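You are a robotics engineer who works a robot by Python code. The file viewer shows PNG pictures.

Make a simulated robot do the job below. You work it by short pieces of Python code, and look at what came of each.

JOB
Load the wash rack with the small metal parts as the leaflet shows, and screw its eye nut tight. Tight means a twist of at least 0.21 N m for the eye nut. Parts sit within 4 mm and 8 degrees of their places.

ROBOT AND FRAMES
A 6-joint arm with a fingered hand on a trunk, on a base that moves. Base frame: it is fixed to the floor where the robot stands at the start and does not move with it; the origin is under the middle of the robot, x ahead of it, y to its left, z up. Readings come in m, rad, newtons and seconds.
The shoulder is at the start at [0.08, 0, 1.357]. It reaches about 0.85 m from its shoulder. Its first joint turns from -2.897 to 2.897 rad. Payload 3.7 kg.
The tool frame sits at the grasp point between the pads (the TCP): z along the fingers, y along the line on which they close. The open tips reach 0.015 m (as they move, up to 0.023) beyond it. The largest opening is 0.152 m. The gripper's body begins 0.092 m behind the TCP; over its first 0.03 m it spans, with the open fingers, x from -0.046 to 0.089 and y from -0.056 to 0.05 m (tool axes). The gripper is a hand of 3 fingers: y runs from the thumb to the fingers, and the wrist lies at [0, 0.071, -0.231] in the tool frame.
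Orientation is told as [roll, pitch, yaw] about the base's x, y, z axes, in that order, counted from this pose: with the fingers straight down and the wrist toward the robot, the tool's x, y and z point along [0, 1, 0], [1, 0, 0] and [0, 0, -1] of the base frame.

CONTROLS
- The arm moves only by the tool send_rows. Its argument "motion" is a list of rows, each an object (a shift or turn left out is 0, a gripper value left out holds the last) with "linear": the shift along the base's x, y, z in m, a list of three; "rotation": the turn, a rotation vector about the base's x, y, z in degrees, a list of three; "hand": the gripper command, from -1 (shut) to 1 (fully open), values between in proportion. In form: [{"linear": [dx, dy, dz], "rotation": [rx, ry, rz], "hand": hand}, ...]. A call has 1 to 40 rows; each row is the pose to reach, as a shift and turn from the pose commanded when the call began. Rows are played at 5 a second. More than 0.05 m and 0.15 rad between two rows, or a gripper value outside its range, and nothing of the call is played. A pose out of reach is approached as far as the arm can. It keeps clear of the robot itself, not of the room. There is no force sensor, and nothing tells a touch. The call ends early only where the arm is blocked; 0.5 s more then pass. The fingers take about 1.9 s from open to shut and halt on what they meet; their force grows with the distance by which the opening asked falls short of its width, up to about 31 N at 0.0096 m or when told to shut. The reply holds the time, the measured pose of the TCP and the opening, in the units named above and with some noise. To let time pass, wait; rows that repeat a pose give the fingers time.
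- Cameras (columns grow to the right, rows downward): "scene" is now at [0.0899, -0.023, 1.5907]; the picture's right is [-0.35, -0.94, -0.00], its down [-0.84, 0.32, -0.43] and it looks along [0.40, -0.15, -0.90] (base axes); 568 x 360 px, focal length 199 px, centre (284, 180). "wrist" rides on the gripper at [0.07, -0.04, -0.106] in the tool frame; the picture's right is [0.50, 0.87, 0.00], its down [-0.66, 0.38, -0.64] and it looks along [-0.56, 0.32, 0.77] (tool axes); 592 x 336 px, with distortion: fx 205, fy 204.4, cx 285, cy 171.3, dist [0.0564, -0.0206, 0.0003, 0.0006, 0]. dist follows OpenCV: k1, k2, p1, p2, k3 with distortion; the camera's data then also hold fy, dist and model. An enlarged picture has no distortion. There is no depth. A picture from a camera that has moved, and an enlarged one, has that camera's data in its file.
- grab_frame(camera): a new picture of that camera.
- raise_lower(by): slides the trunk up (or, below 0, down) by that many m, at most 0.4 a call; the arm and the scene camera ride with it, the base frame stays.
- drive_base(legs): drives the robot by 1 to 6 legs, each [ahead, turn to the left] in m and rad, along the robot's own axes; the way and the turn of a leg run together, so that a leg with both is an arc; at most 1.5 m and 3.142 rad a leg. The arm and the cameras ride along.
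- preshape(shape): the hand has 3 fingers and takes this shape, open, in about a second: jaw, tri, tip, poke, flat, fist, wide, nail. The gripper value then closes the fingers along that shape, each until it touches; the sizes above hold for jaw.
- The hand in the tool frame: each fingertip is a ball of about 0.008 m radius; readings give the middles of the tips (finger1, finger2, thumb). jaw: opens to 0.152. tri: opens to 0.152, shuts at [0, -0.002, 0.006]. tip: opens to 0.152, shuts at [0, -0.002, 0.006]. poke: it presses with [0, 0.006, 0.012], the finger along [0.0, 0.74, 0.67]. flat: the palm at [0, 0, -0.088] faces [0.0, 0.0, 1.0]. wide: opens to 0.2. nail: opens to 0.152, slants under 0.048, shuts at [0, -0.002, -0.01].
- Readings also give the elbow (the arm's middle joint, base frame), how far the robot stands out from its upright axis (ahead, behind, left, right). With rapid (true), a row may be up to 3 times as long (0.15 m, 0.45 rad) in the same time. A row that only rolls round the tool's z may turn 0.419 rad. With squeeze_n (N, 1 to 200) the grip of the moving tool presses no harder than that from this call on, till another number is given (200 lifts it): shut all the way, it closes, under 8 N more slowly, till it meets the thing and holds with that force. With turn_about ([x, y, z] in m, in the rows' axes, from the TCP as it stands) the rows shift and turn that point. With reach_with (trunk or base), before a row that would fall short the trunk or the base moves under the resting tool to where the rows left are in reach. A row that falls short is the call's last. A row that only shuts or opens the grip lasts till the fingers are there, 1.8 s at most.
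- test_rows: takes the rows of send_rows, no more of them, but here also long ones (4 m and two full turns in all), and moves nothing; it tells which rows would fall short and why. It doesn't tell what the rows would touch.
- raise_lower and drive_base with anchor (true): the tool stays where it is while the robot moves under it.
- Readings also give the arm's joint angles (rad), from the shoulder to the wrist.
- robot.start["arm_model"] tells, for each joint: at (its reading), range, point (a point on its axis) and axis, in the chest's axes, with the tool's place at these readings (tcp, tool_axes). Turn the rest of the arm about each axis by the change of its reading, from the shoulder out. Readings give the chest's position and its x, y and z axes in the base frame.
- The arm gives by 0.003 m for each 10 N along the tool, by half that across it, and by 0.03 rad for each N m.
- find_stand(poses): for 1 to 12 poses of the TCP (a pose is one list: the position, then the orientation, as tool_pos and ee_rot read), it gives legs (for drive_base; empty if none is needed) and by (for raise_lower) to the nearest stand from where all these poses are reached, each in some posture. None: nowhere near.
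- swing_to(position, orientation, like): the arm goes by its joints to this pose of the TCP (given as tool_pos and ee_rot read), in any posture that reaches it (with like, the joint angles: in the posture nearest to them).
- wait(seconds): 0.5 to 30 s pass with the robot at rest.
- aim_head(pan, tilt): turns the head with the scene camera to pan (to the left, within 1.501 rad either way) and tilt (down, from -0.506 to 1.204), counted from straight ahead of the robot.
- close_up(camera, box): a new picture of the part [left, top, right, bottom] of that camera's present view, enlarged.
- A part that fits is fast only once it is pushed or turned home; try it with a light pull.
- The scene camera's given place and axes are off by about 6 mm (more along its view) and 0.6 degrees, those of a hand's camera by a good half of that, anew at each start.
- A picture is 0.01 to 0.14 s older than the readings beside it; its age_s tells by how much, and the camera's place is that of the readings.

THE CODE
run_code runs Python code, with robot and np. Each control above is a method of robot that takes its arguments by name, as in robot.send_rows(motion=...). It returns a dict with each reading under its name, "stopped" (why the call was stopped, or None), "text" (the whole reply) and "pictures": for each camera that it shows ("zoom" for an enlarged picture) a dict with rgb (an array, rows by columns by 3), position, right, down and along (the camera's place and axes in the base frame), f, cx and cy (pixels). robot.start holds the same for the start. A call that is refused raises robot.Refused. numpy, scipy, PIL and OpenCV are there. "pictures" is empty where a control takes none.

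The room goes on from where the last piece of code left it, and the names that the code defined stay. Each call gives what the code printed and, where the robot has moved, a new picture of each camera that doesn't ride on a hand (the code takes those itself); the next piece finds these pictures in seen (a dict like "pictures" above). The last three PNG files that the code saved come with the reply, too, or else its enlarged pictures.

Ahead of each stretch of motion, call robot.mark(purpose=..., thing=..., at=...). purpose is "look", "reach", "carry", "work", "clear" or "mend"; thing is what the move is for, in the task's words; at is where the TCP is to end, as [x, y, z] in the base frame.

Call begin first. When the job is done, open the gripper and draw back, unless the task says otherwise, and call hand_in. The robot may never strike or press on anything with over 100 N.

Request:
begin()

```text
The code runs in /workdir/runs/start0.
time_s: 0.0
tool_pos: [0.157, -0.5781, 1.0741]
ee_rot: [-0.002, 0.0, 0.001]
gripper_width: 0.1518
shape: jaw
fingertips: [[0.0724, 0.0416, 0.0061], [-0.0729, 0.0417, 0.0061], [-0.0001, -0.0837, 0.0058]]
joint angles: [1.321, 1.232, 0.0, 0.576, -0.723, -1.913, -1.536]
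elbow: [0.1665, -0.3219, 1.2786]
trunk travel left (down, up): [-0.718, 0.122]
robot x, y, heading: [0.0027, -0.0013, 0.002]
stands out: [0.281, 0.268, 0.304, 0.663]
chest position: [0.0, -0.0002, 1.3568]
chest axes: [[1.0, 0.0, 0.0], [0.0, 1.0, 0.0002], [0.0, -0.0002, 1.0]]
head pan, tilt: [-0.363, 1.122]
at 0 s; pictures: scene
```

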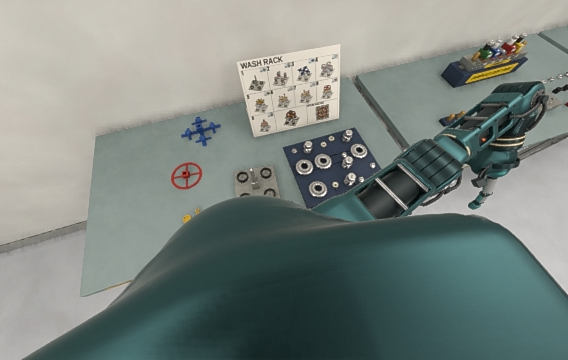

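```python
import numpy as np, json
from PIL import Image
print({k:(v if k!='pictures' else None) for k,v in robot.start.items()})
p=robot.start['pictures']['scene']
print({k:v for k,v in p.items() if k!='rgb'})
r=robot.close_up(camera='scene',box=[230,35,350,145])
z=r['pictures']['zoom']; print(z['rgb'].shape,{k:v for k,v in z.items() if k!='rgb'})
Image.fromarray(z['rgb']).save('leaf.png')
r=robot.close_up(camera='scene',box=[270,115,390,215])
Image.fromarray(r['pictures']['zoom']['rgb']).save('tray.png')
r=robot.close_up(camera='scene',box=[160,105,290,235])
Image.fromarray(r['pictures']['zoom']['rgb']).save('left.png')
```

```text
{'stopped': None, 'text': 'time_s: 0.0\ntool_pos: [0.157, -0.5781, 1.0741]\nee_rot: [-0.002, 0.0, 0.001]\ngripper_width: 0.1518\nshape: jaw\nfingertips: [[0.0724, 0.0416, 0.0061], [-0.0729, 0.0417, 0.0061], [-0.0001, -0.0837, 0.0058]]\njoint angles: [1.321, 1.232, 0.0, 0.576, -0.723, -1.913, -1.536]\nelbow: [0.1665, -0.3219, 1.2786]\ntrunk travel left (down, up): [-0.718, 0.122]\nrobot x, y, heading: [0.0027, -0.0013, 0.002]\nstands out: [0.281, 0.268, 0.304, 0.663]\nchest position: [0.0, -0.0002, 1.3568]\nchest axes: [[1.0, 0.0, 0.0], [0.0, 1.0, 0.0002], [0.0, -0.0002, 1.0]]\nhead pan, tilt: [-0.363, 1.122]', 'time_s': 0.0, 'tool_pos': [0.157, -0.5781, 1.0741], 'ee_rot': [-0.002, 0.0, 0.001], 'gripper_width': 0.1518, 'shape': 'jaw', 'fingertips': [[0.0724, 0.0416, 0.0061], [-0.0729, 0.0417, 0.0061], [-0.0001, -0.0837, 0.0058]], 'joint angles': [1.321, 1.232, 0.0, 0.576, -0.723, -1.913, -1.536], 'elbow': [0.1665, -0.3219, 1.2786], 'trunk travel left (down, up)': [-0.718, 0.122], 'robot x, y, heading': [0.0027, -0.0013, 0.002], 'stands out': [0.281, 0.268, 0.304, 0.663], 'chest position': [0.0, -0.0002, 1.3568], 'chest axes': [[1.0, 0.0, 0.0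], [0.0, 1.0, 0.0002], [0.0, -0.0002, 1.0]], 'head pan, tilt': [-0.363, 1.122], 'pictures': None, 'arm_model': {'at': [1.32052, 1.23308, 0.0, 0.57544, -0.72187, -1.91253, -1.53554], 'range': [[-2.86234, 2.86234], [-1.15192, 2.16421], [0.0, 0.0], [0.03491, 2.56563], [-2.86234, 2.86234], [-2.00713, 0.95993], [-3.00197, 3.00197]], 'point': [[0.08, 0.0003, 0.0983], [0.08, 0.0003, 0.0001], [0.1039, -0.0933, -0.0339], [0.1627, -0.323, -0.0799], [0.1849, -0.4098, -0.0942], [0.2277, -0.5774, -0.0523], [0.1827, -0.5774, -0.1059]], 'axis': [[0.0, -0.0002, -1.0], [-0.9688, -0.2477, 0.0001], [0.0, 0.0, 0.0], [-0.9688, -0.2477, 0.0001], [0.2407, -0.9415, 0.2357], [-0.7657, -0.035, 0.6422], [-0.6426, -0.0001, -0.7662]], 'slides': [False, False, False, False, False, False, False], 'tcp': [0.157, -0.5774, -0.2829], 'tool_axes': [[0.0002, 1.0, -0.0003], [1.0, -0.0002, 0.0003], [0.0003, -0.0003, -1.0]]}}
{'position': array([ 0.0899, -0.023 ,  1.5907]), 'right': array([-3.546e-01, -9.350e-01, -2.000e-04]), 'down': array([-0.8428,  0.3198, -0.4329]), 'along': array([ 0.4048, -0.1533, -0.9014]), 'f': 199.2, 'cx': 284.0, 'cy': 180.0, 'age_s': 0.026}
(360, 568, 3) {'position': array([ 0.0899, -0.023 ,  1.5907]), 'right': array([-3.546e-01, -9.350e-01, -2.000e-04]), 'down': array([-0.8428,  0.3198, -0.4329]), 'along': array([ 0.4048, -0.1533, -0.9014]), 'f': 652.0, 'cx': 264.4, 'cy': 474.5, 'age_s': 0.026}
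at 0 s; pictures: leaf.png, tray.png, left.png
```

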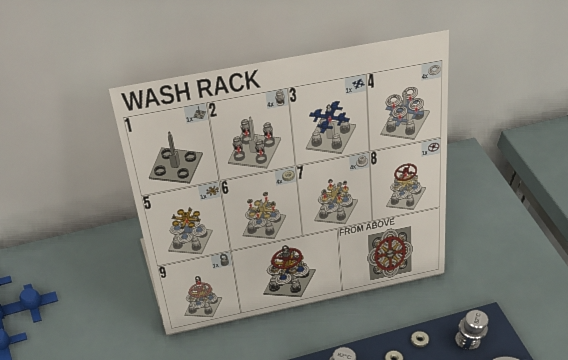

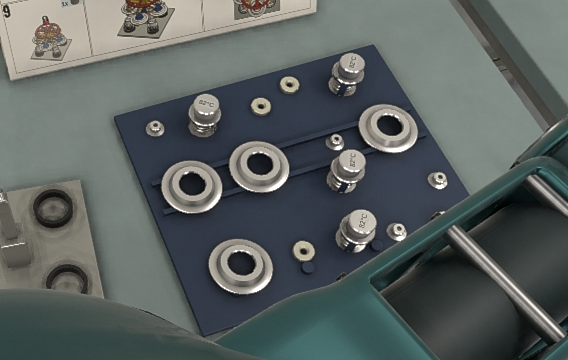

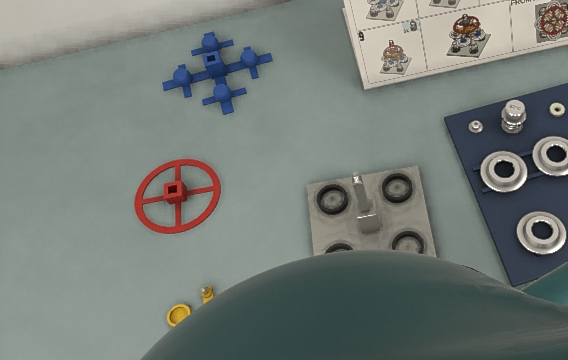

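```python
def cu(box,name,cam='scene',scale=2):
    r=robot.close_up(camera=cam,box=box)
    z=r['pictures']['zoom']
    im=Image.fromarray(z['rgb'])
    if scale!=1: im=im.resize((int(im.width*scale),int(im.height*scale)),Image.LANCZOS)
    im.save(name)
    return z
z=cu([236,58,296,98],'a.png');print(z['f'])
z=cu([286,50,346,90],'b.png')
z=cu([240,85,300,125],'c.png')
```

```text
1793.0
at 0 s; pictures: a.png, b.png, c.png
```

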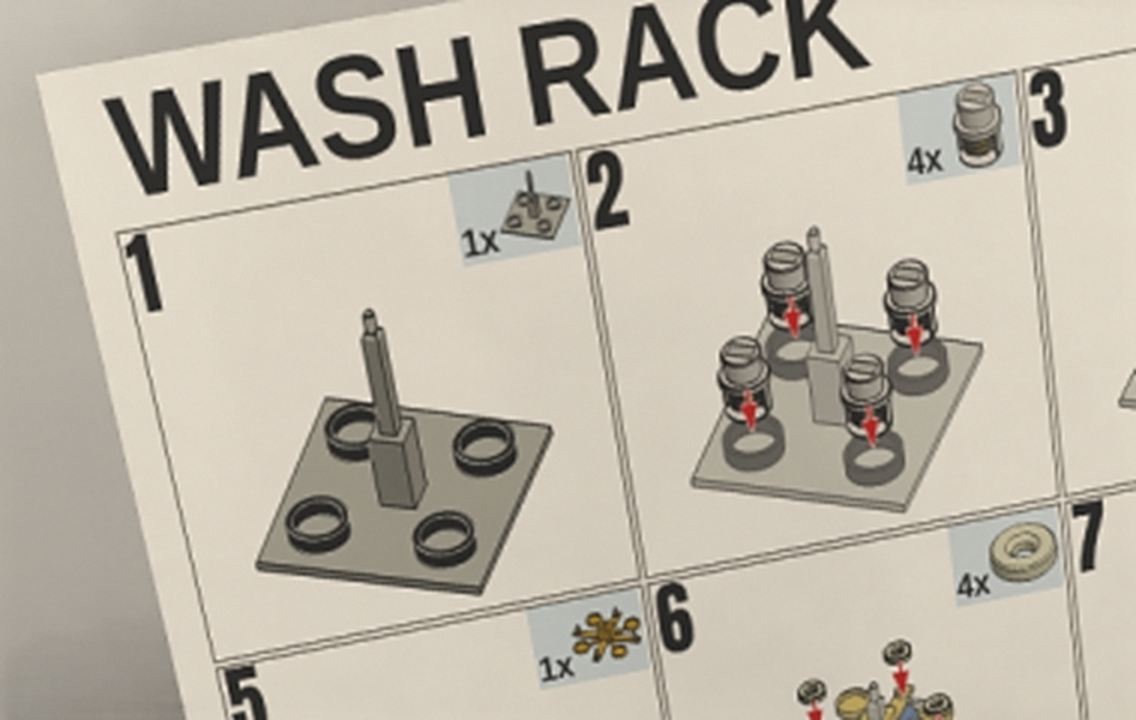

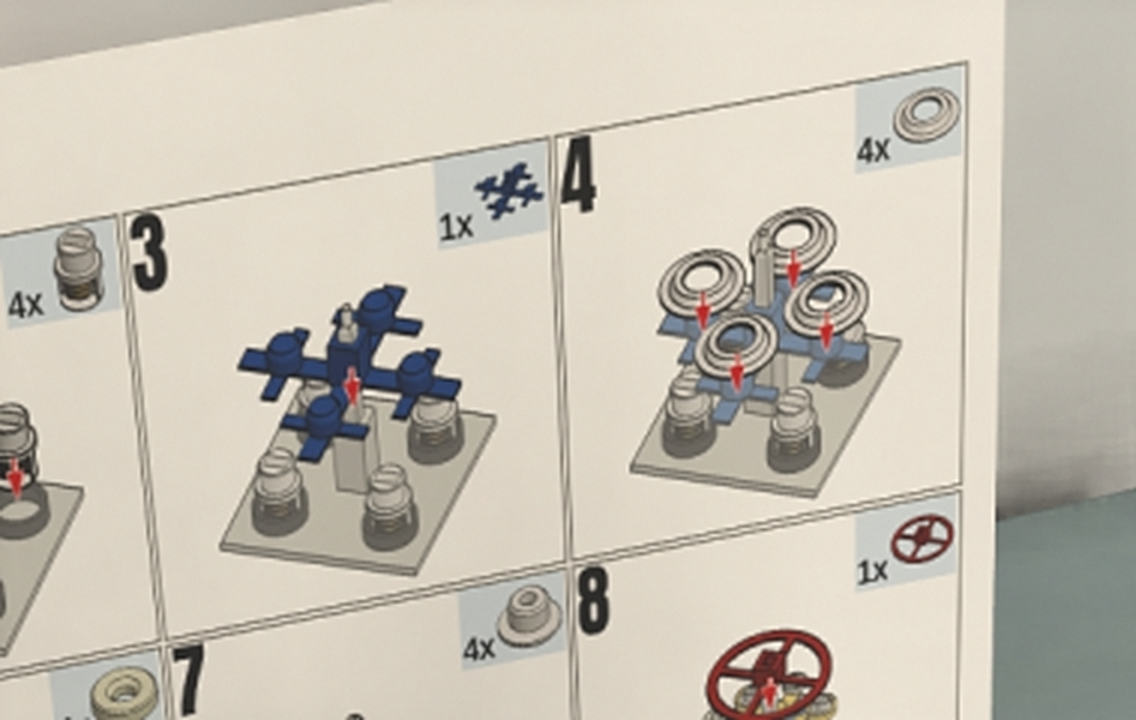

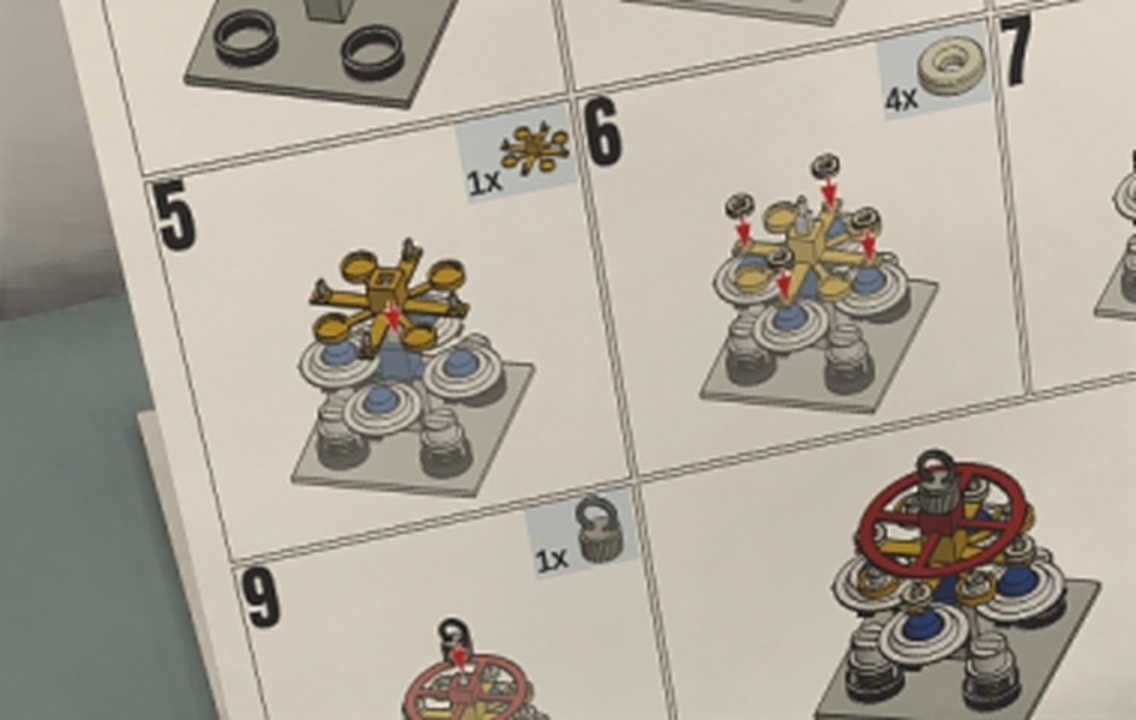

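```python
z=cu([286,75,346,115],'a.png');print(z['f'])
z=cu([245,102,305,142],'b.png')
z=cu([286,95,346,135],'c.png')
```

```text
1793.0
at 0 s; pictures: a.png, b.png, c.png
```

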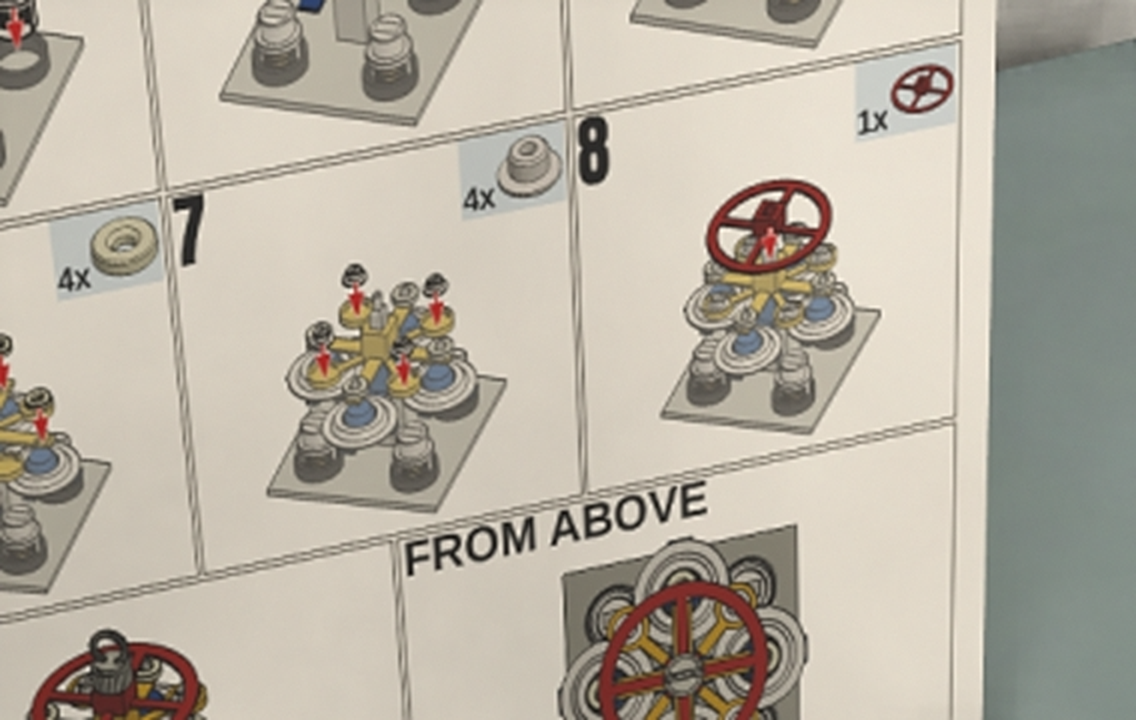

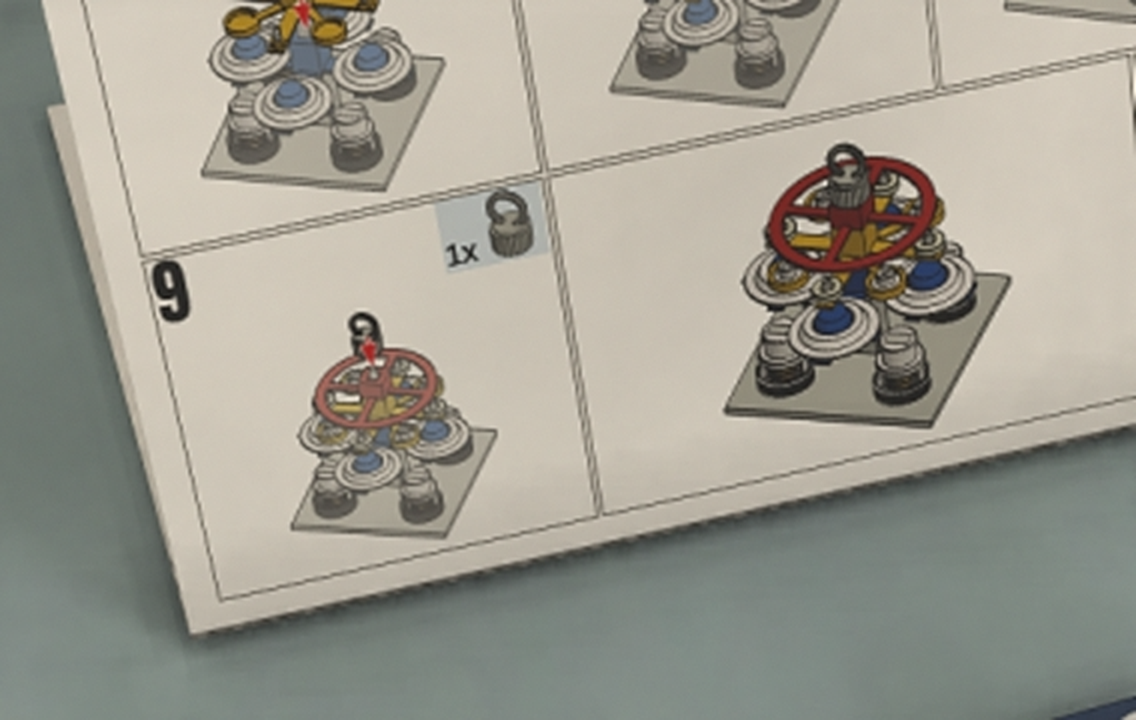

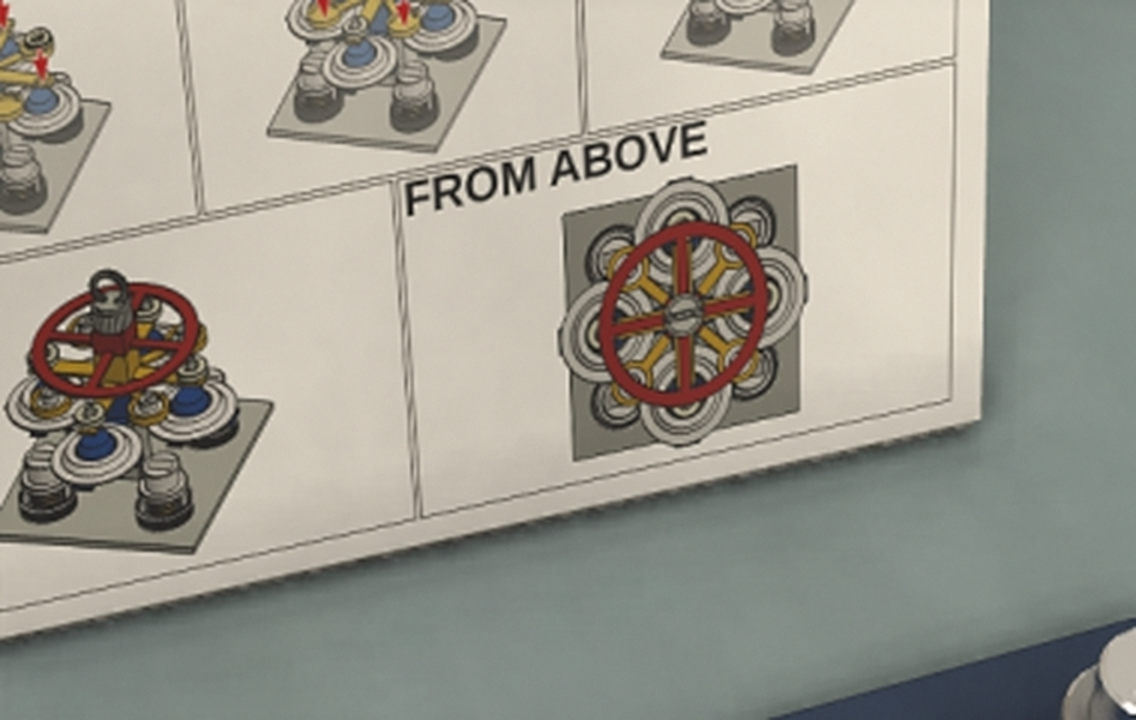

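```python
r=robot.grab_frame(camera='wrist')
w=r['pictures']['wrist'];print({k:v for k,v in w.items() if k!='rgb'})
Image.fromarray(w['rgb']).resize((1184,672),Image.LANCZOS).save('a.png')
r=robot.grab_frame(camera='scene')
s=r['pictures']['scene']
Image.fromarray(s['rgb']).resize((1704,1080),Image.LANCZOS).save('b.png')
S0=s
print(r['text'])
```

```text
{'position': array([ 0.1168, -0.5089,  1.1793]), 'right': array([ 8.662e-01,  4.997e-01, -6.000e-04]), 'down': array([ 0.3828, -0.6627,  0.6437]), 'along': array([ 0.3213, -0.5578, -0.7653]), 'f': 205.0, 'cx': 285.0, 'cy': 171.3, 'fy': 204.4, 'dist': array([ 0.0564, -0.0206,  0.0003,  0.0006,  0.    ]), 'model': 'radial', 'age_s': 0.04}
taken
at 0 s; pictures: a.png, b.png
```

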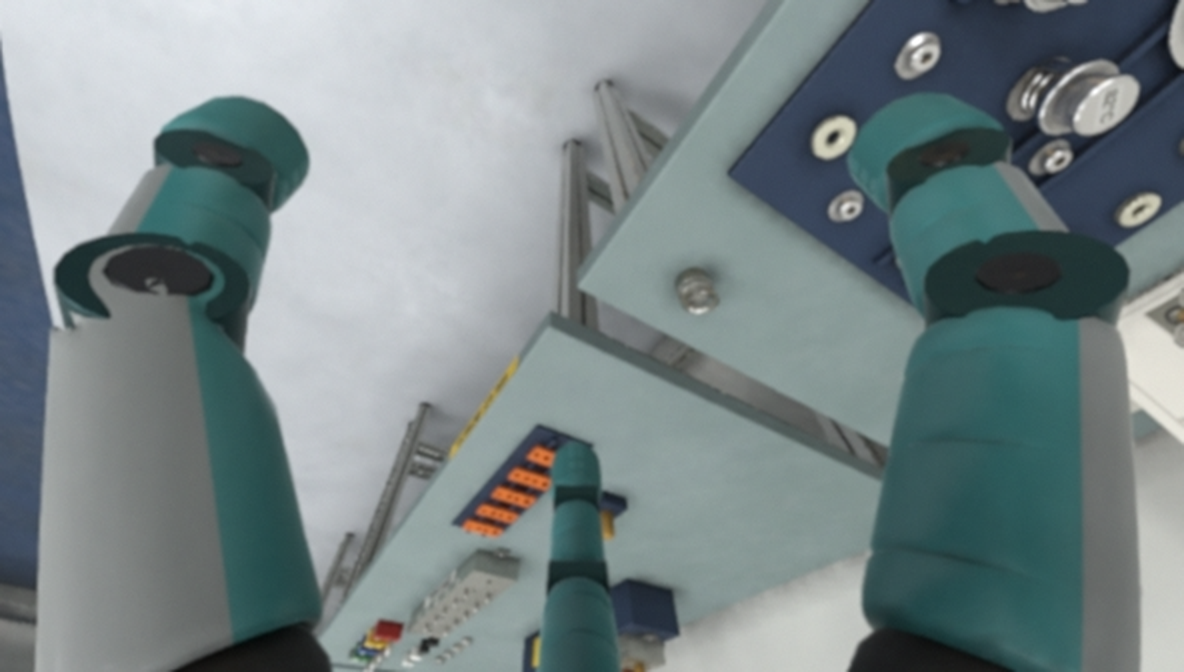

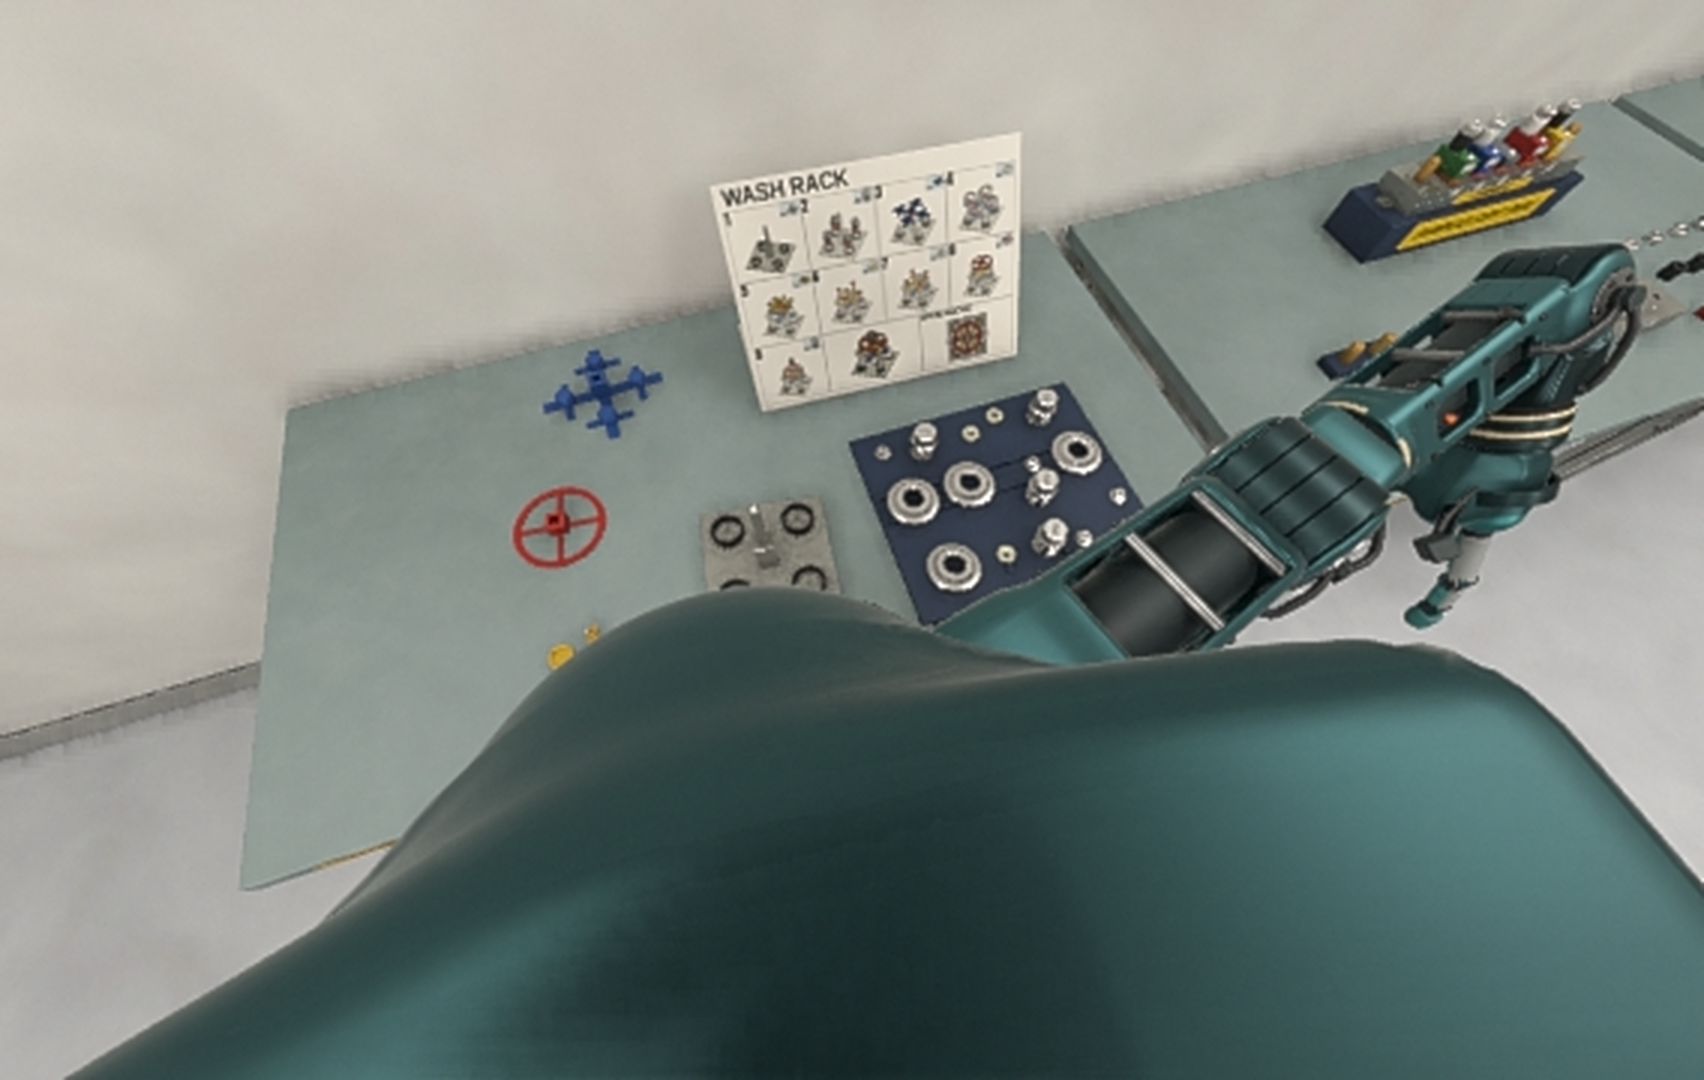

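```python
import cv2
def ray(p,u,v):
    if 'dist' in p and p.get('dist') is not None:
        K=np.array([[p['f'],0,p['cx']],[0,p.get('fy',p['f']),p['cy']],[0,0,1.]])
        x,y=cv2.undistortPoints(np.array([[[u,v]]],float),K,np.array(p['dist'])).ravel()
    else:
        x=(u-p['cx'])/p['f'];y=(v-p['cy'])/p.get('fy',p['f'])
    d=np.array(p['along'])+x*np.array(p['right'])+y*np.array(p['down'])
    return np.array(p['position']),d/np.linalg.norm(d)
def onz(p,u,v,z):
    o,d=ray(p,u,v);return o+d*(z-o[2])/d[2]
def tri(obs):
    A=np.zeros((3,3));b=np.zeros(3)
    for p,u,v in obs:
        o,d=ray(p,u,v);M=np.eye(3)-np.outer(d,d);A+=M;b+=M@o
    X=np.linalg.solve(A,b)
    res=[]
    for p,u,v in obs:
        o,d=ray(p,u,v);res.append(np.linalg.norm(np.cross(X-o,d)))
    return X,np.round(res,4)
def proj(p,X):
    X=np.atleast_2d(X)-np.array(p['position'])
    c=np.stack([X@np.array(p['right']),X@np.array(p['down']),X@np.array(p['along'])],1)
    x=c[:,0]/c[:,2];y=c[:,1]/c[:,2]
    if p.get('dist') is not None:
        k1,k2,p1,p2,k3=p['dist'];r2=x*x+y*y;rad=1+k1*r2+k2*r2**2+k3*r2**3
        x,y=x*rad+2*p1*x*y+p2*(r2+2*x*x),y*rad+p1*(r2+2*y*y)+2*p2*x*y
    return np.stack([p['f']*x+p['cx'],p.get('fy',p['f'])*y+p['cy']],1)
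W0=w
zw1=cu([400,0,592,120],'a.png',cam='wrist');print({k:v for k,v in zw1.items() if k!='rgb'},zw1['rgb'].shape)
zw2=cu([320,125,380,165],'b.png',cam='wrist')
zs1=cu([300,120,390,190],'c.png')
```

```text
{'position': array([ 0.1168, -0.5089,  1.1793]), 'right': array([ 8.662e-01,  4.997e-01, -6.000e-04]), 'down': array([ 0.3828, -0.6627,  0.6437]), 'along': array([ 0.3213, -0.5578, -0.7653]), 'f': 546.3, 'cx': -255.0, 'cy': 466.8, 'age_s': 0.04} (335, 592, 3)
at 0 s; pictures: a.png, b.png, c.png
```

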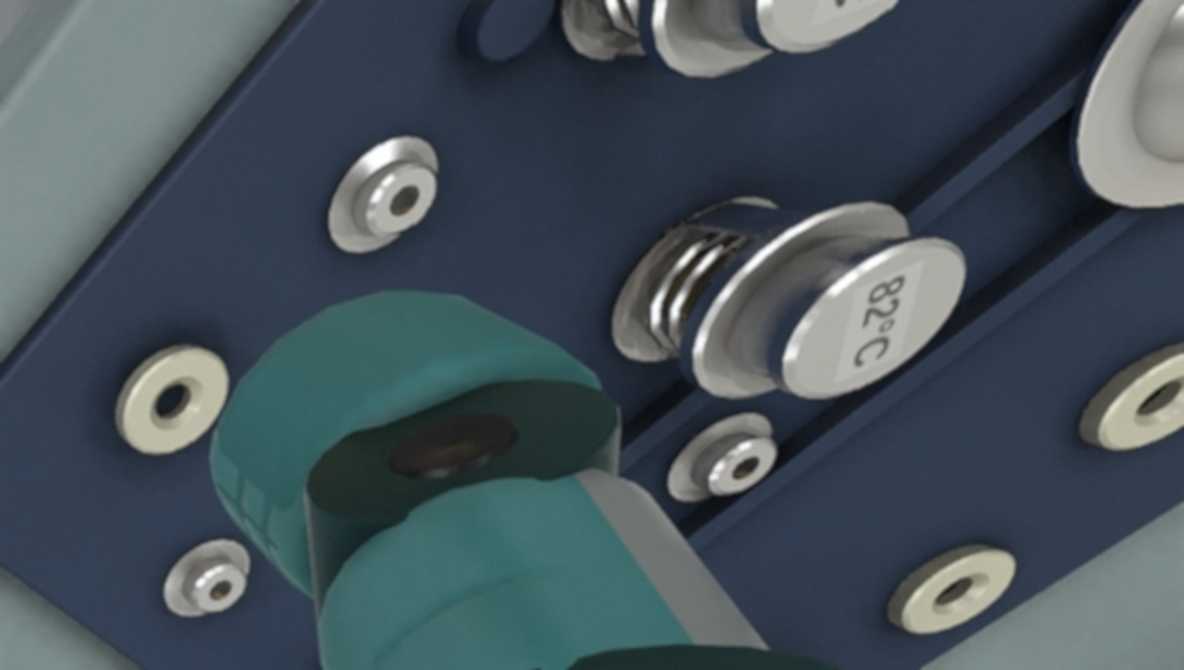

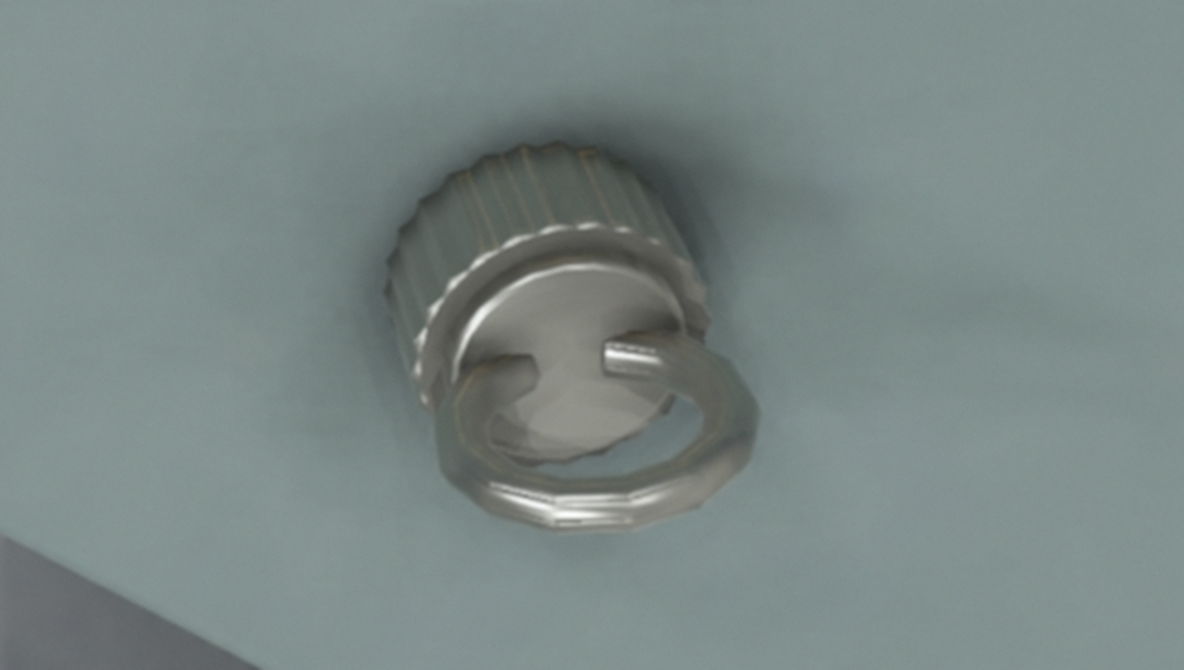

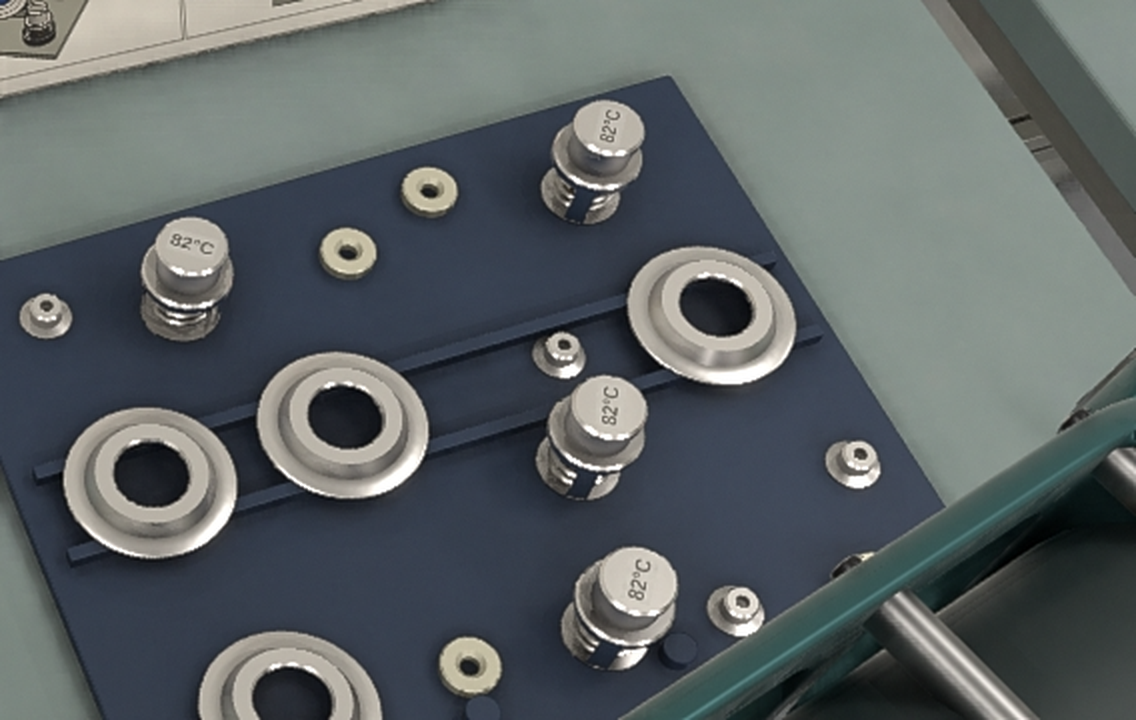

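```python
pairs={'capA':((404,200),(742,601)),'capB':((745,467),(564,345)),'capC':((221,590),(860,454)),'th':((873,318),(609,408)),'r1':((955,590),(429,190)),'r2':((1160,398),(348,252))}
for k,(a,b) in pairs.items():
    print(k,tri([(zw1,a[0]/2,a[1]/2),(zs1,b[0]/2,b[1]/2)]))
```

```text
capA (array([ 0.30649783, -0.43365056,  0.88646556]), array([0.0028, 0.0028]))
capB (array([ 0.43273717, -0.42462994,  0.88987762]), array([0.0035, 0.0035]))
capC (array([ 0.34719678, -0.51154315,  0.88769919]), array([0.0041, 0.0041]))
th (array([ 0.38441782, -0.40697461,  0.92429704]), array([0.0031, 0.0031]))
r1 (array([ 0.52414566, -0.41072139,  0.8860276 ]), array([0.0035, 0.0035]))
r2 (array([ 0.50737779, -0.36430031,  0.88592272]), array([0.0033, 0.0033]))
at 0 s; pictures: none, as the robot has not moved
```

```python
zt=0.875
for k,(u,v,h) in {'tblFL':(289,409,0),'tblNL':(243,888,0),'tblFR':(1050,232,0),'blue':(603,397,0.005),'red':(560,527,0.005),'yel cup':(561,657,0.005),'baseFL':(699,514,.005),'baseFR':(820,497,.005),'cupFL':(727,530,.015),'cupFR':(797,517,.015),'cupNR':(808,580,.015),'matFL':(850,442,0),'matFR':(1064,383,0),'matNL':(922,624,0),'leafL':(762,411,0),'leafR':(1017,355,0),'disc1':(912,498,.01),'disc2':(968,482,.01),'disc3':(1077,451,.01),'disc4':(953,566,.01)}.items():
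    print(k,onz(S0,u/3,v/3,zt+h).round(3))
print('nut',onz(zw2,545/2,290/2,zt).round(3))
print('tbl near right',onz(W0,582/2,287/2,zt).round(3),'mat NR',onz(W0,730/2,175/2,zt).round(3))
zb=cu([225,160,285,200],'a.png')
z=cu([175,108,235,148],'b.png')
z=cu([160,155,220,195],'c.png')
```

```text
tblFL [0.91  0.561 0.875]
tblNL [0.261 0.589 0.875]
tblFR [ 0.851 -0.685  0.875]
blue [0.762 0.119 0.88 ]
red [0.565 0.213 0.88 ]
yel cup [0.387 0.24  0.88 ]
baseFL [0.519 0.035 0.88 ]
baseFR [ 0.486 -0.126  0.88 ]
cupFL [0.476 0.006 0.89 ]
cupFR [ 0.462 -0.086  0.89 ]
cupNR [ 0.372 -0.07   0.89 ]
matFL [ 0.559 -0.198  0.875]
matFR [ 0.545 -0.54   0.875]
matNL [ 0.272 -0.185  0.875]
leafL [ 0.657 -0.095  0.875]
leafR [ 0.619 -0.499  0.875]
disc1 [ 0.437 -0.241  0.885]
disc2 [ 0.433 -0.323  0.885]
disc3 [ 0.424 -0.489  0.885]
disc4 [ 0.326 -0.251  0.885]
nut [ 0.304 -0.621  0.875]
tbl near right [ 0.222 -0.671  0.875] mat NR [ 0.265 -0.538  0.875]
at 0 s; pictures: a.png, b.png, c.png
```

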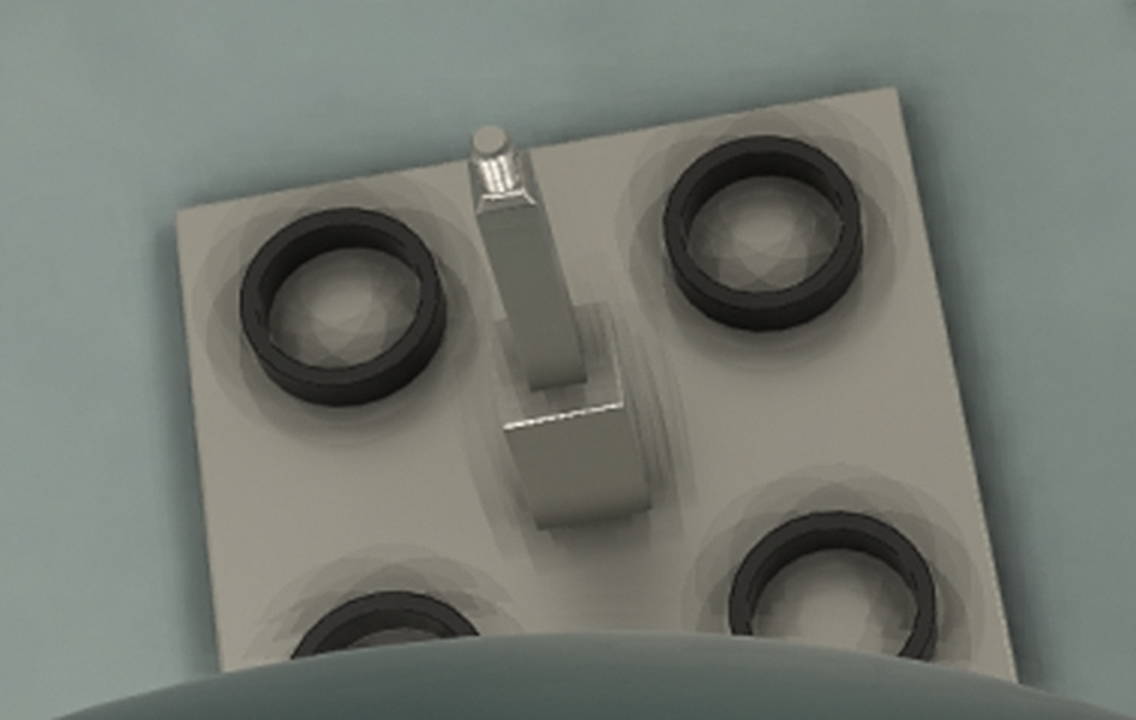

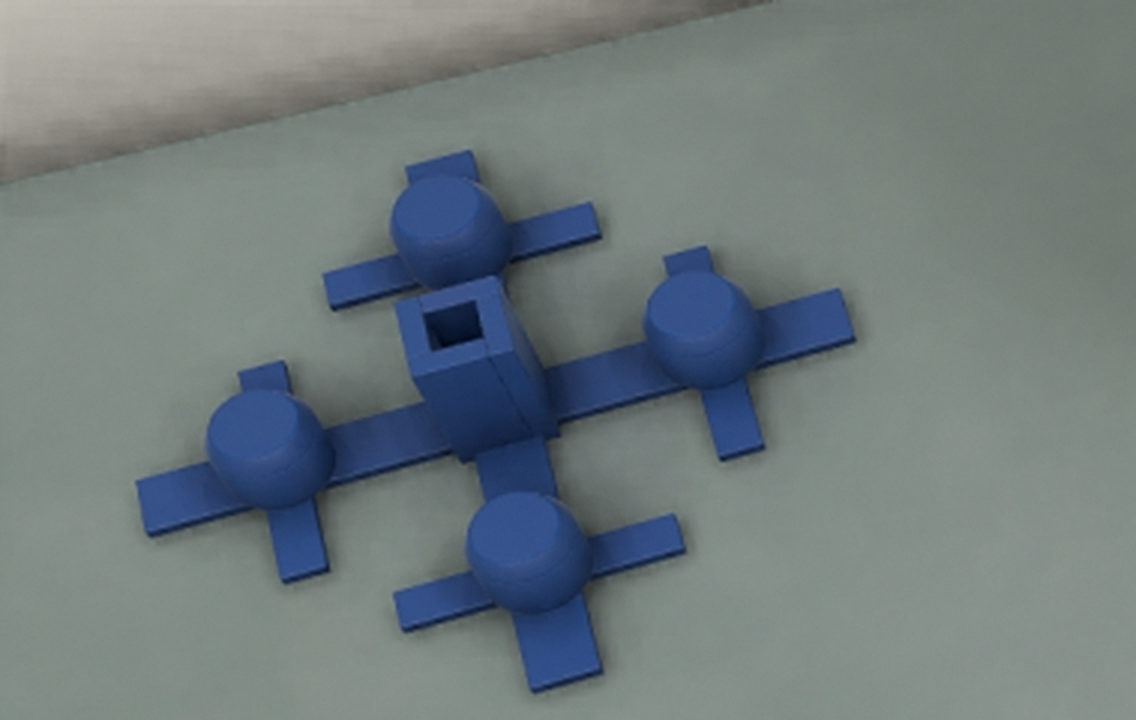

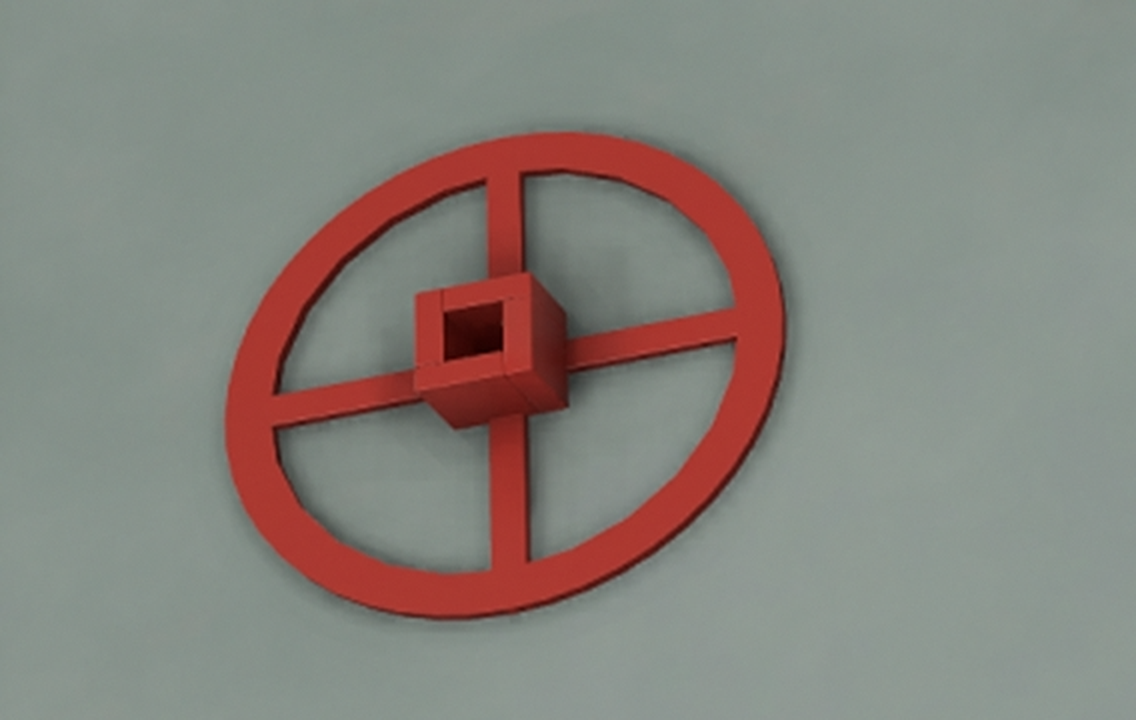

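```python
from scipy.spatial.transform import Rotation as Rot
from scipy.optimize import least_squares
am=robot.start['arm_model']
AT=np.array(am['at']);RNG=np.array(am['range']);PT=np.array(am['point']);AX=np.array(am['axis'])
print(np.array(am['tool_axes']))
R0m=np.array(am['tool_axes']).T; P0m=np.array(am['tcp'])
RB=np.array([[0,1,0],[1,0,0],[0,0,-1.]]).T
def Rrpy(rpy): return Rot.from_euler('xyz',rpy).as_matrix()@RB
def Ryaw(d): return Rrpy([0,0,np.radians(d)])
def rotm(a,t):
    K=np.array([[0,-a[2],a[1]],[a[2],0,-a[0]],[-a[1],a[0],0]]);return np.eye(3)+np.sin(t)*K+(1-np.cos(t))*K@K
AXn=np.array([a/np.linalg.norm(a) if np.linalg.norm(a)>0 else a for a in AX])
def fk(q,full=False):
    R=np.eye(3);t=np.zeros(3);pts=[];axs=[]
    for i in range(7):
        pts.append(R@PT[i]+t);axs.append(R@AXn[i])
        if i==2: continue
        Ri=rotm(AXn[i],q[i]-AT[i]);ti=PT[i]-Ri@PT[i]
        t=R@ti+t;R=R@Ri
    if full: return R@P0m+t,R@R0m,np.array(pts),np.array(axs)
    return R@P0m+t,R@R0m
IDX=[0,1,3,4,5,6]
def ik(p,R,q0,chest,it=60,lim=True):
    q=np.array(q0,float).copy();pt=np.array(p)-np.array(chest)
    for k in range(it):
        P,Rr,pts,axs=fk(q,True)
        e=np.r_[pt-P,0.3*Rot.from_matrix(R@Rr.T).as_rotvec()]
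        if np.linalg.norm(e)<1e-5:break
        J=np.array([np.r_[np.cross(axs[i],P-pts[i]),0.3*axs[i]] for i in IDX]).T
        dq=J.T@np.linalg.solve(J@J.T+1e-5*np.eye(6),e)
        dq*=min(1,0.4/np.abs(dq).max())
        q[IDX]+=dq
        if lim:q=np.clip(q,RNG[:,0],RNG[:,1])
    return q,np.linalg.norm(e)
def allik(p,R,chest,n=25):
    rs=np.random.RandomState(0);out=[]
    for k in range(n):
        q0=rs.uniform(RNG[:,0],RNG[:,1])
        q,e=ik(p,R,q0,chest)
        if e<1e-3 and not any(np.abs(q-o).max()<0.05 for o in out):out.append(q)
    return out
for cz in (1.357,1.47):
  for name,p in {'rack':(0.42,-0.03,0.93),'rack top':(0.42,-0.03,1.08),'tray':(0.42,-0.4,0.89)}.items():
    print(cz,name)
    for yaw in range(-180,180,30):
        s=allik(p,Ryaw(yaw),(0,0,cz),12)
        print('  ',yaw,[np.round(q[IDX],2).tolist() for q in s])
```

```text
[[ 2.e-04  1.e+00 -3.e-04]
 [ 1.e+00 -2.e-04  3.e-04]
 [ 3.e-04 -3.e-04 -1.e+00]]
1.357 rack
   -180 []
   -150 [[0.23, 0.08, 2.18, 0.46, -1.7, 2.58]]
   -120 [[0.29, 0.17, 2.07, 0.73, -1.94, 2.18]]
   -90 []
   -60 []
   -30 []
   0 []
   30 []
   60 []
   90 []
   120 [[-0.1, 0.13, 2.11, -0.66, -1.85, -2.31]]
   150 [[-0.02, 0.06, 2.21, -0.34, -1.64, -2.74]]
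1.357 rack top
   -180 []
   -150 []
   -120 []
   -90 []
   -60 []
   -30 []
   0 []
   30 []
   60 []
   90 []
   120 []
   150 []
1.357 tray
   -180 [[0.98, 0.59, 1.21, 0.57, -1.4, 2.18]]
   -150 [[1.0, 0.73, 0.96, 0.7, -1.63, 1.68]]
   -120 [[0.99, 0.94, 0.51, 0.63, -1.77, 1.14]]
   -90 []
   -60 []
   -30 []
   0 []
   30 [[0.74, 0.86, 0.69, -0.67, -1.75, -1.32]]
   60 [[0.73, 0.68, 1.05, -0.68, -1.56, -1.83]]
   90 [[0.77, 0.56, 1.27, -0.49, -1.33, -2.35]]
   120 [[0.84, 0.5, 1.37, -0.14, -1.19, -2.93]]
   150 [[0.92, 0.52, 1.35, 0.27, -1.22, 2.74]]
1.47 rack
   -180 []
   -150 [[0.23, -0.03, 1.86, 0.47, -1.31, 2.39]]
   -120 [[0.29, 0.06, 1.75, 0.68, -1.61, 1.9]]
   -90 [[0.29, 0.17, 1.62, 0.72, -1.92, 1.49]]
   -60 []
   -30 []
   0 []
   30 []
   60 []
   90 [[-0.12, 0.13, 1.66, -0.72, -1.82, -1.63]]
   120 [[-0.1, 0.03, 1.79, -0.63, -1.51, -2.05]]
   150 [[-0.02, -0.05, 1.88, -0.36, -1.23, -2.58]]
1.47 rack top
   -180 []
   -150 [[0.23, 0.15, 2.26, 0.47, -1.84, 2.65]]
   -120 []
   -90 []
   -60 []
   -30 []
   0 []
   30 []
   60 []
   90 []
   120 [[-0.1, 0.2, 2.19, -0.69, -1.96, -2.41]]
   150 [[-0.02, 0.13, 2.29, -0.35, -1.79, -2.79]]
1.47 tray
   -180 [[0.98, 0.67, 0.63, 0.69, -0.99, 1.86]]
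   -150 []
   -120 []
   -90 []
   -60 []
   -30 []
   0 []
   30 []
   60 []
   90 [[0.77, 0.62, 0.74, -0.62, -0.92, -2.07]]
   120 [[0.84, 0.53, 0.9, -0.2, -0.75, -2.84]]
   150 [[0.92, 0.54, 0.87, 0.36, -0.79, 2.58], [0.92, 0.54, 0.87, -2.79, 0.79, -0.57]]
at 0 s; pictures: none, as the robot has not moved
```

```python
import time
def sweep(r,dz,side):
    # relative yaw (deg from radial+180), side +1: yaw=180+a ; returns feasible a's
    p=(0.08+r,0,dz);ok=[]
    q=np.array([0,0.4,0,1.5,0.3*side,-1.3,2.7*side])
    for a in range(0,181,5):
        q2,e=ik(p,Ryaw(180+side*a),q,(0,0,0),30)
        if e<1e-3: ok.append(a);q=q2
    return ok
t0=time.time()
print('r:    ',[0.3,0.35,0.4,0.45,0.5,0.55,0.6,0.65])
for dz in (-0.62,-0.58,-0.54,-0.5,-0.46,-0.42,-0.38,-0.34,-0.3,-0.25,-0.2):
    row=[]
    for r in (0.3,0.35,0.4,0.45,0.5,0.55,0.6,0.65):
        o=sweep(r,dz,1)
        row.append(f"{o[0]}-{o[-1]}".ljust(7) if o else '-'.ljust(7))
    print(f"{dz:5.2f}",' '.join(row))
print(time.time()-t0)
```

```text
r:     [0.3, 0.35, 0.4, 0.45, 0.5, 0.55, 0.6, 0.65]
-0.62 5-130   5-150   5-155   5-95    5-55    -       -       -      
-0.58 5-110   10-120  10-140  10-125  5-80    5-35    -       -      
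-0.54 10-100  10-105  10-115  10-180  10-105  10-60   -       -      
-0.50 10-85   10-90   10-100  10-110  10-125  10-80   5-35    -      
-0.46 10-75   10-80   10-90   10-100  10-150  10-95   10-55   -      
-0.42 10-65   10-70   10-75   10-85   10-100  10-105  10-65   -      
-0.38 10-50   10-55   10-65   10-75   10-90   10-120  10-75   10-25  
-0.34 -       15-35   15-50   15-65   10-80   10-100  10-85   10-40  
-0.30 -       -       15-20   15-50   15-70   10-90   10-90   10-45  
-0.25 -       -       -       -       15-55   15-75   10-90   10-50  
-0.20 -       -       -       -       15-20   15-65   10-90   10-50  
106.59081554412842
at 0 s; pictures: none, as the robot has not moved
```

```python
def P(x,y,z,yaw): return [x,y,z,0,0,float(np.radians(yaw))]
for name,poses in {'blue':[P(.762,.119,.91,-150)],
  'blue+rack':[P(.762,.119,.91,-150),P(.42,-.03,1.08,-150)],
  'tray+rack':[P(.52,-.49,.92,175),P(.52,-.26,.92,-175),P(.31,-.40,.92,175),P(.42,-.03,1.08,-150),P(.37,-.07,.92,-150),P(.47,0.0,.92,-150)],
  'nut':[P(.304,-.621,.9,160),P(.42,-.03,1.08,-150)]}.items():
    try:
        r=robot.find_stand(poses=poses);print(name,r['text'])
    except Exception as e: print(name,'EXC',e)
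```

```text
blue legs: [[0.0, 0.464], [0.1677, 0.0], [0.0, -0.464]]
by: -0.1
blue+rack legs: None
by: None
tray+rack legs: [[0.0, -0.983], [0.2704, 0.0], [0.0, 0.983]]
by: 0.1
nut legs: [[0.0, -1.571], [0.3, 0.0], [0.0, 1.571]]
by: 0.1
at 0 s; pictures: scene
```

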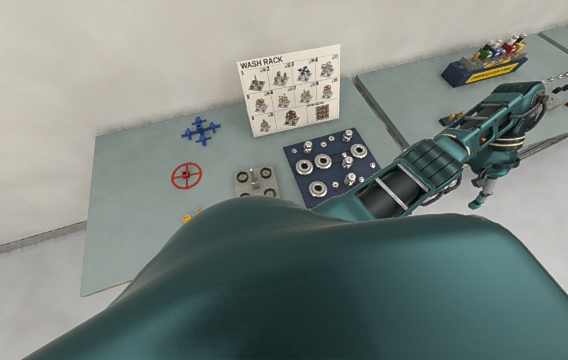

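```python
z=cu([440,75,568,215],'a.png')
z=cu([180,0,420,200],'b.png',cam='wrist')
# rack rough
for k,(u,v,h) in {'FL':(178,212,.006),'FR':(897,88,.006),'cupFL':(341,296,.018),'cupFR':(762,222,.018),'cupNR':(833,607,.018)}.items():
    print(k,onz(zb,u/2,v/2,zt+h).round(4))
c=(onz(zb,341/2,296/2,zt+.018)+onz(zb,833/2,607/2,zt+.018))/2;print(c)
def height_over(p,u,v,xy):
    o,d=ray(p,u,v);t=np.dot(np.array(xy[:2])-o[:2],d[:2])/np.dot(d[:2],d[:2]);X=o+t*d
    return X[2],np.linalg.norm(X[:2]-xy[:2])
print('stud top',height_over(zb,490/2,141/2,c))
```

```text
FL [0.5155 0.0343 0.881 ]
FR [ 0.4885 -0.127   0.881 ]
cupFL [0.4755 0.0053 0.893 ]
cupFR [ 0.4603 -0.0862  0.893 ]
cupNR [ 0.3687 -0.0711  0.893 ]
[ 0.4221281  -0.03291024  0.893     ]
stud top (np.float64(1.0269737660691702), np.float64(0.0006495229109275233))
at 0 s; pictures: a.png, b.png
```

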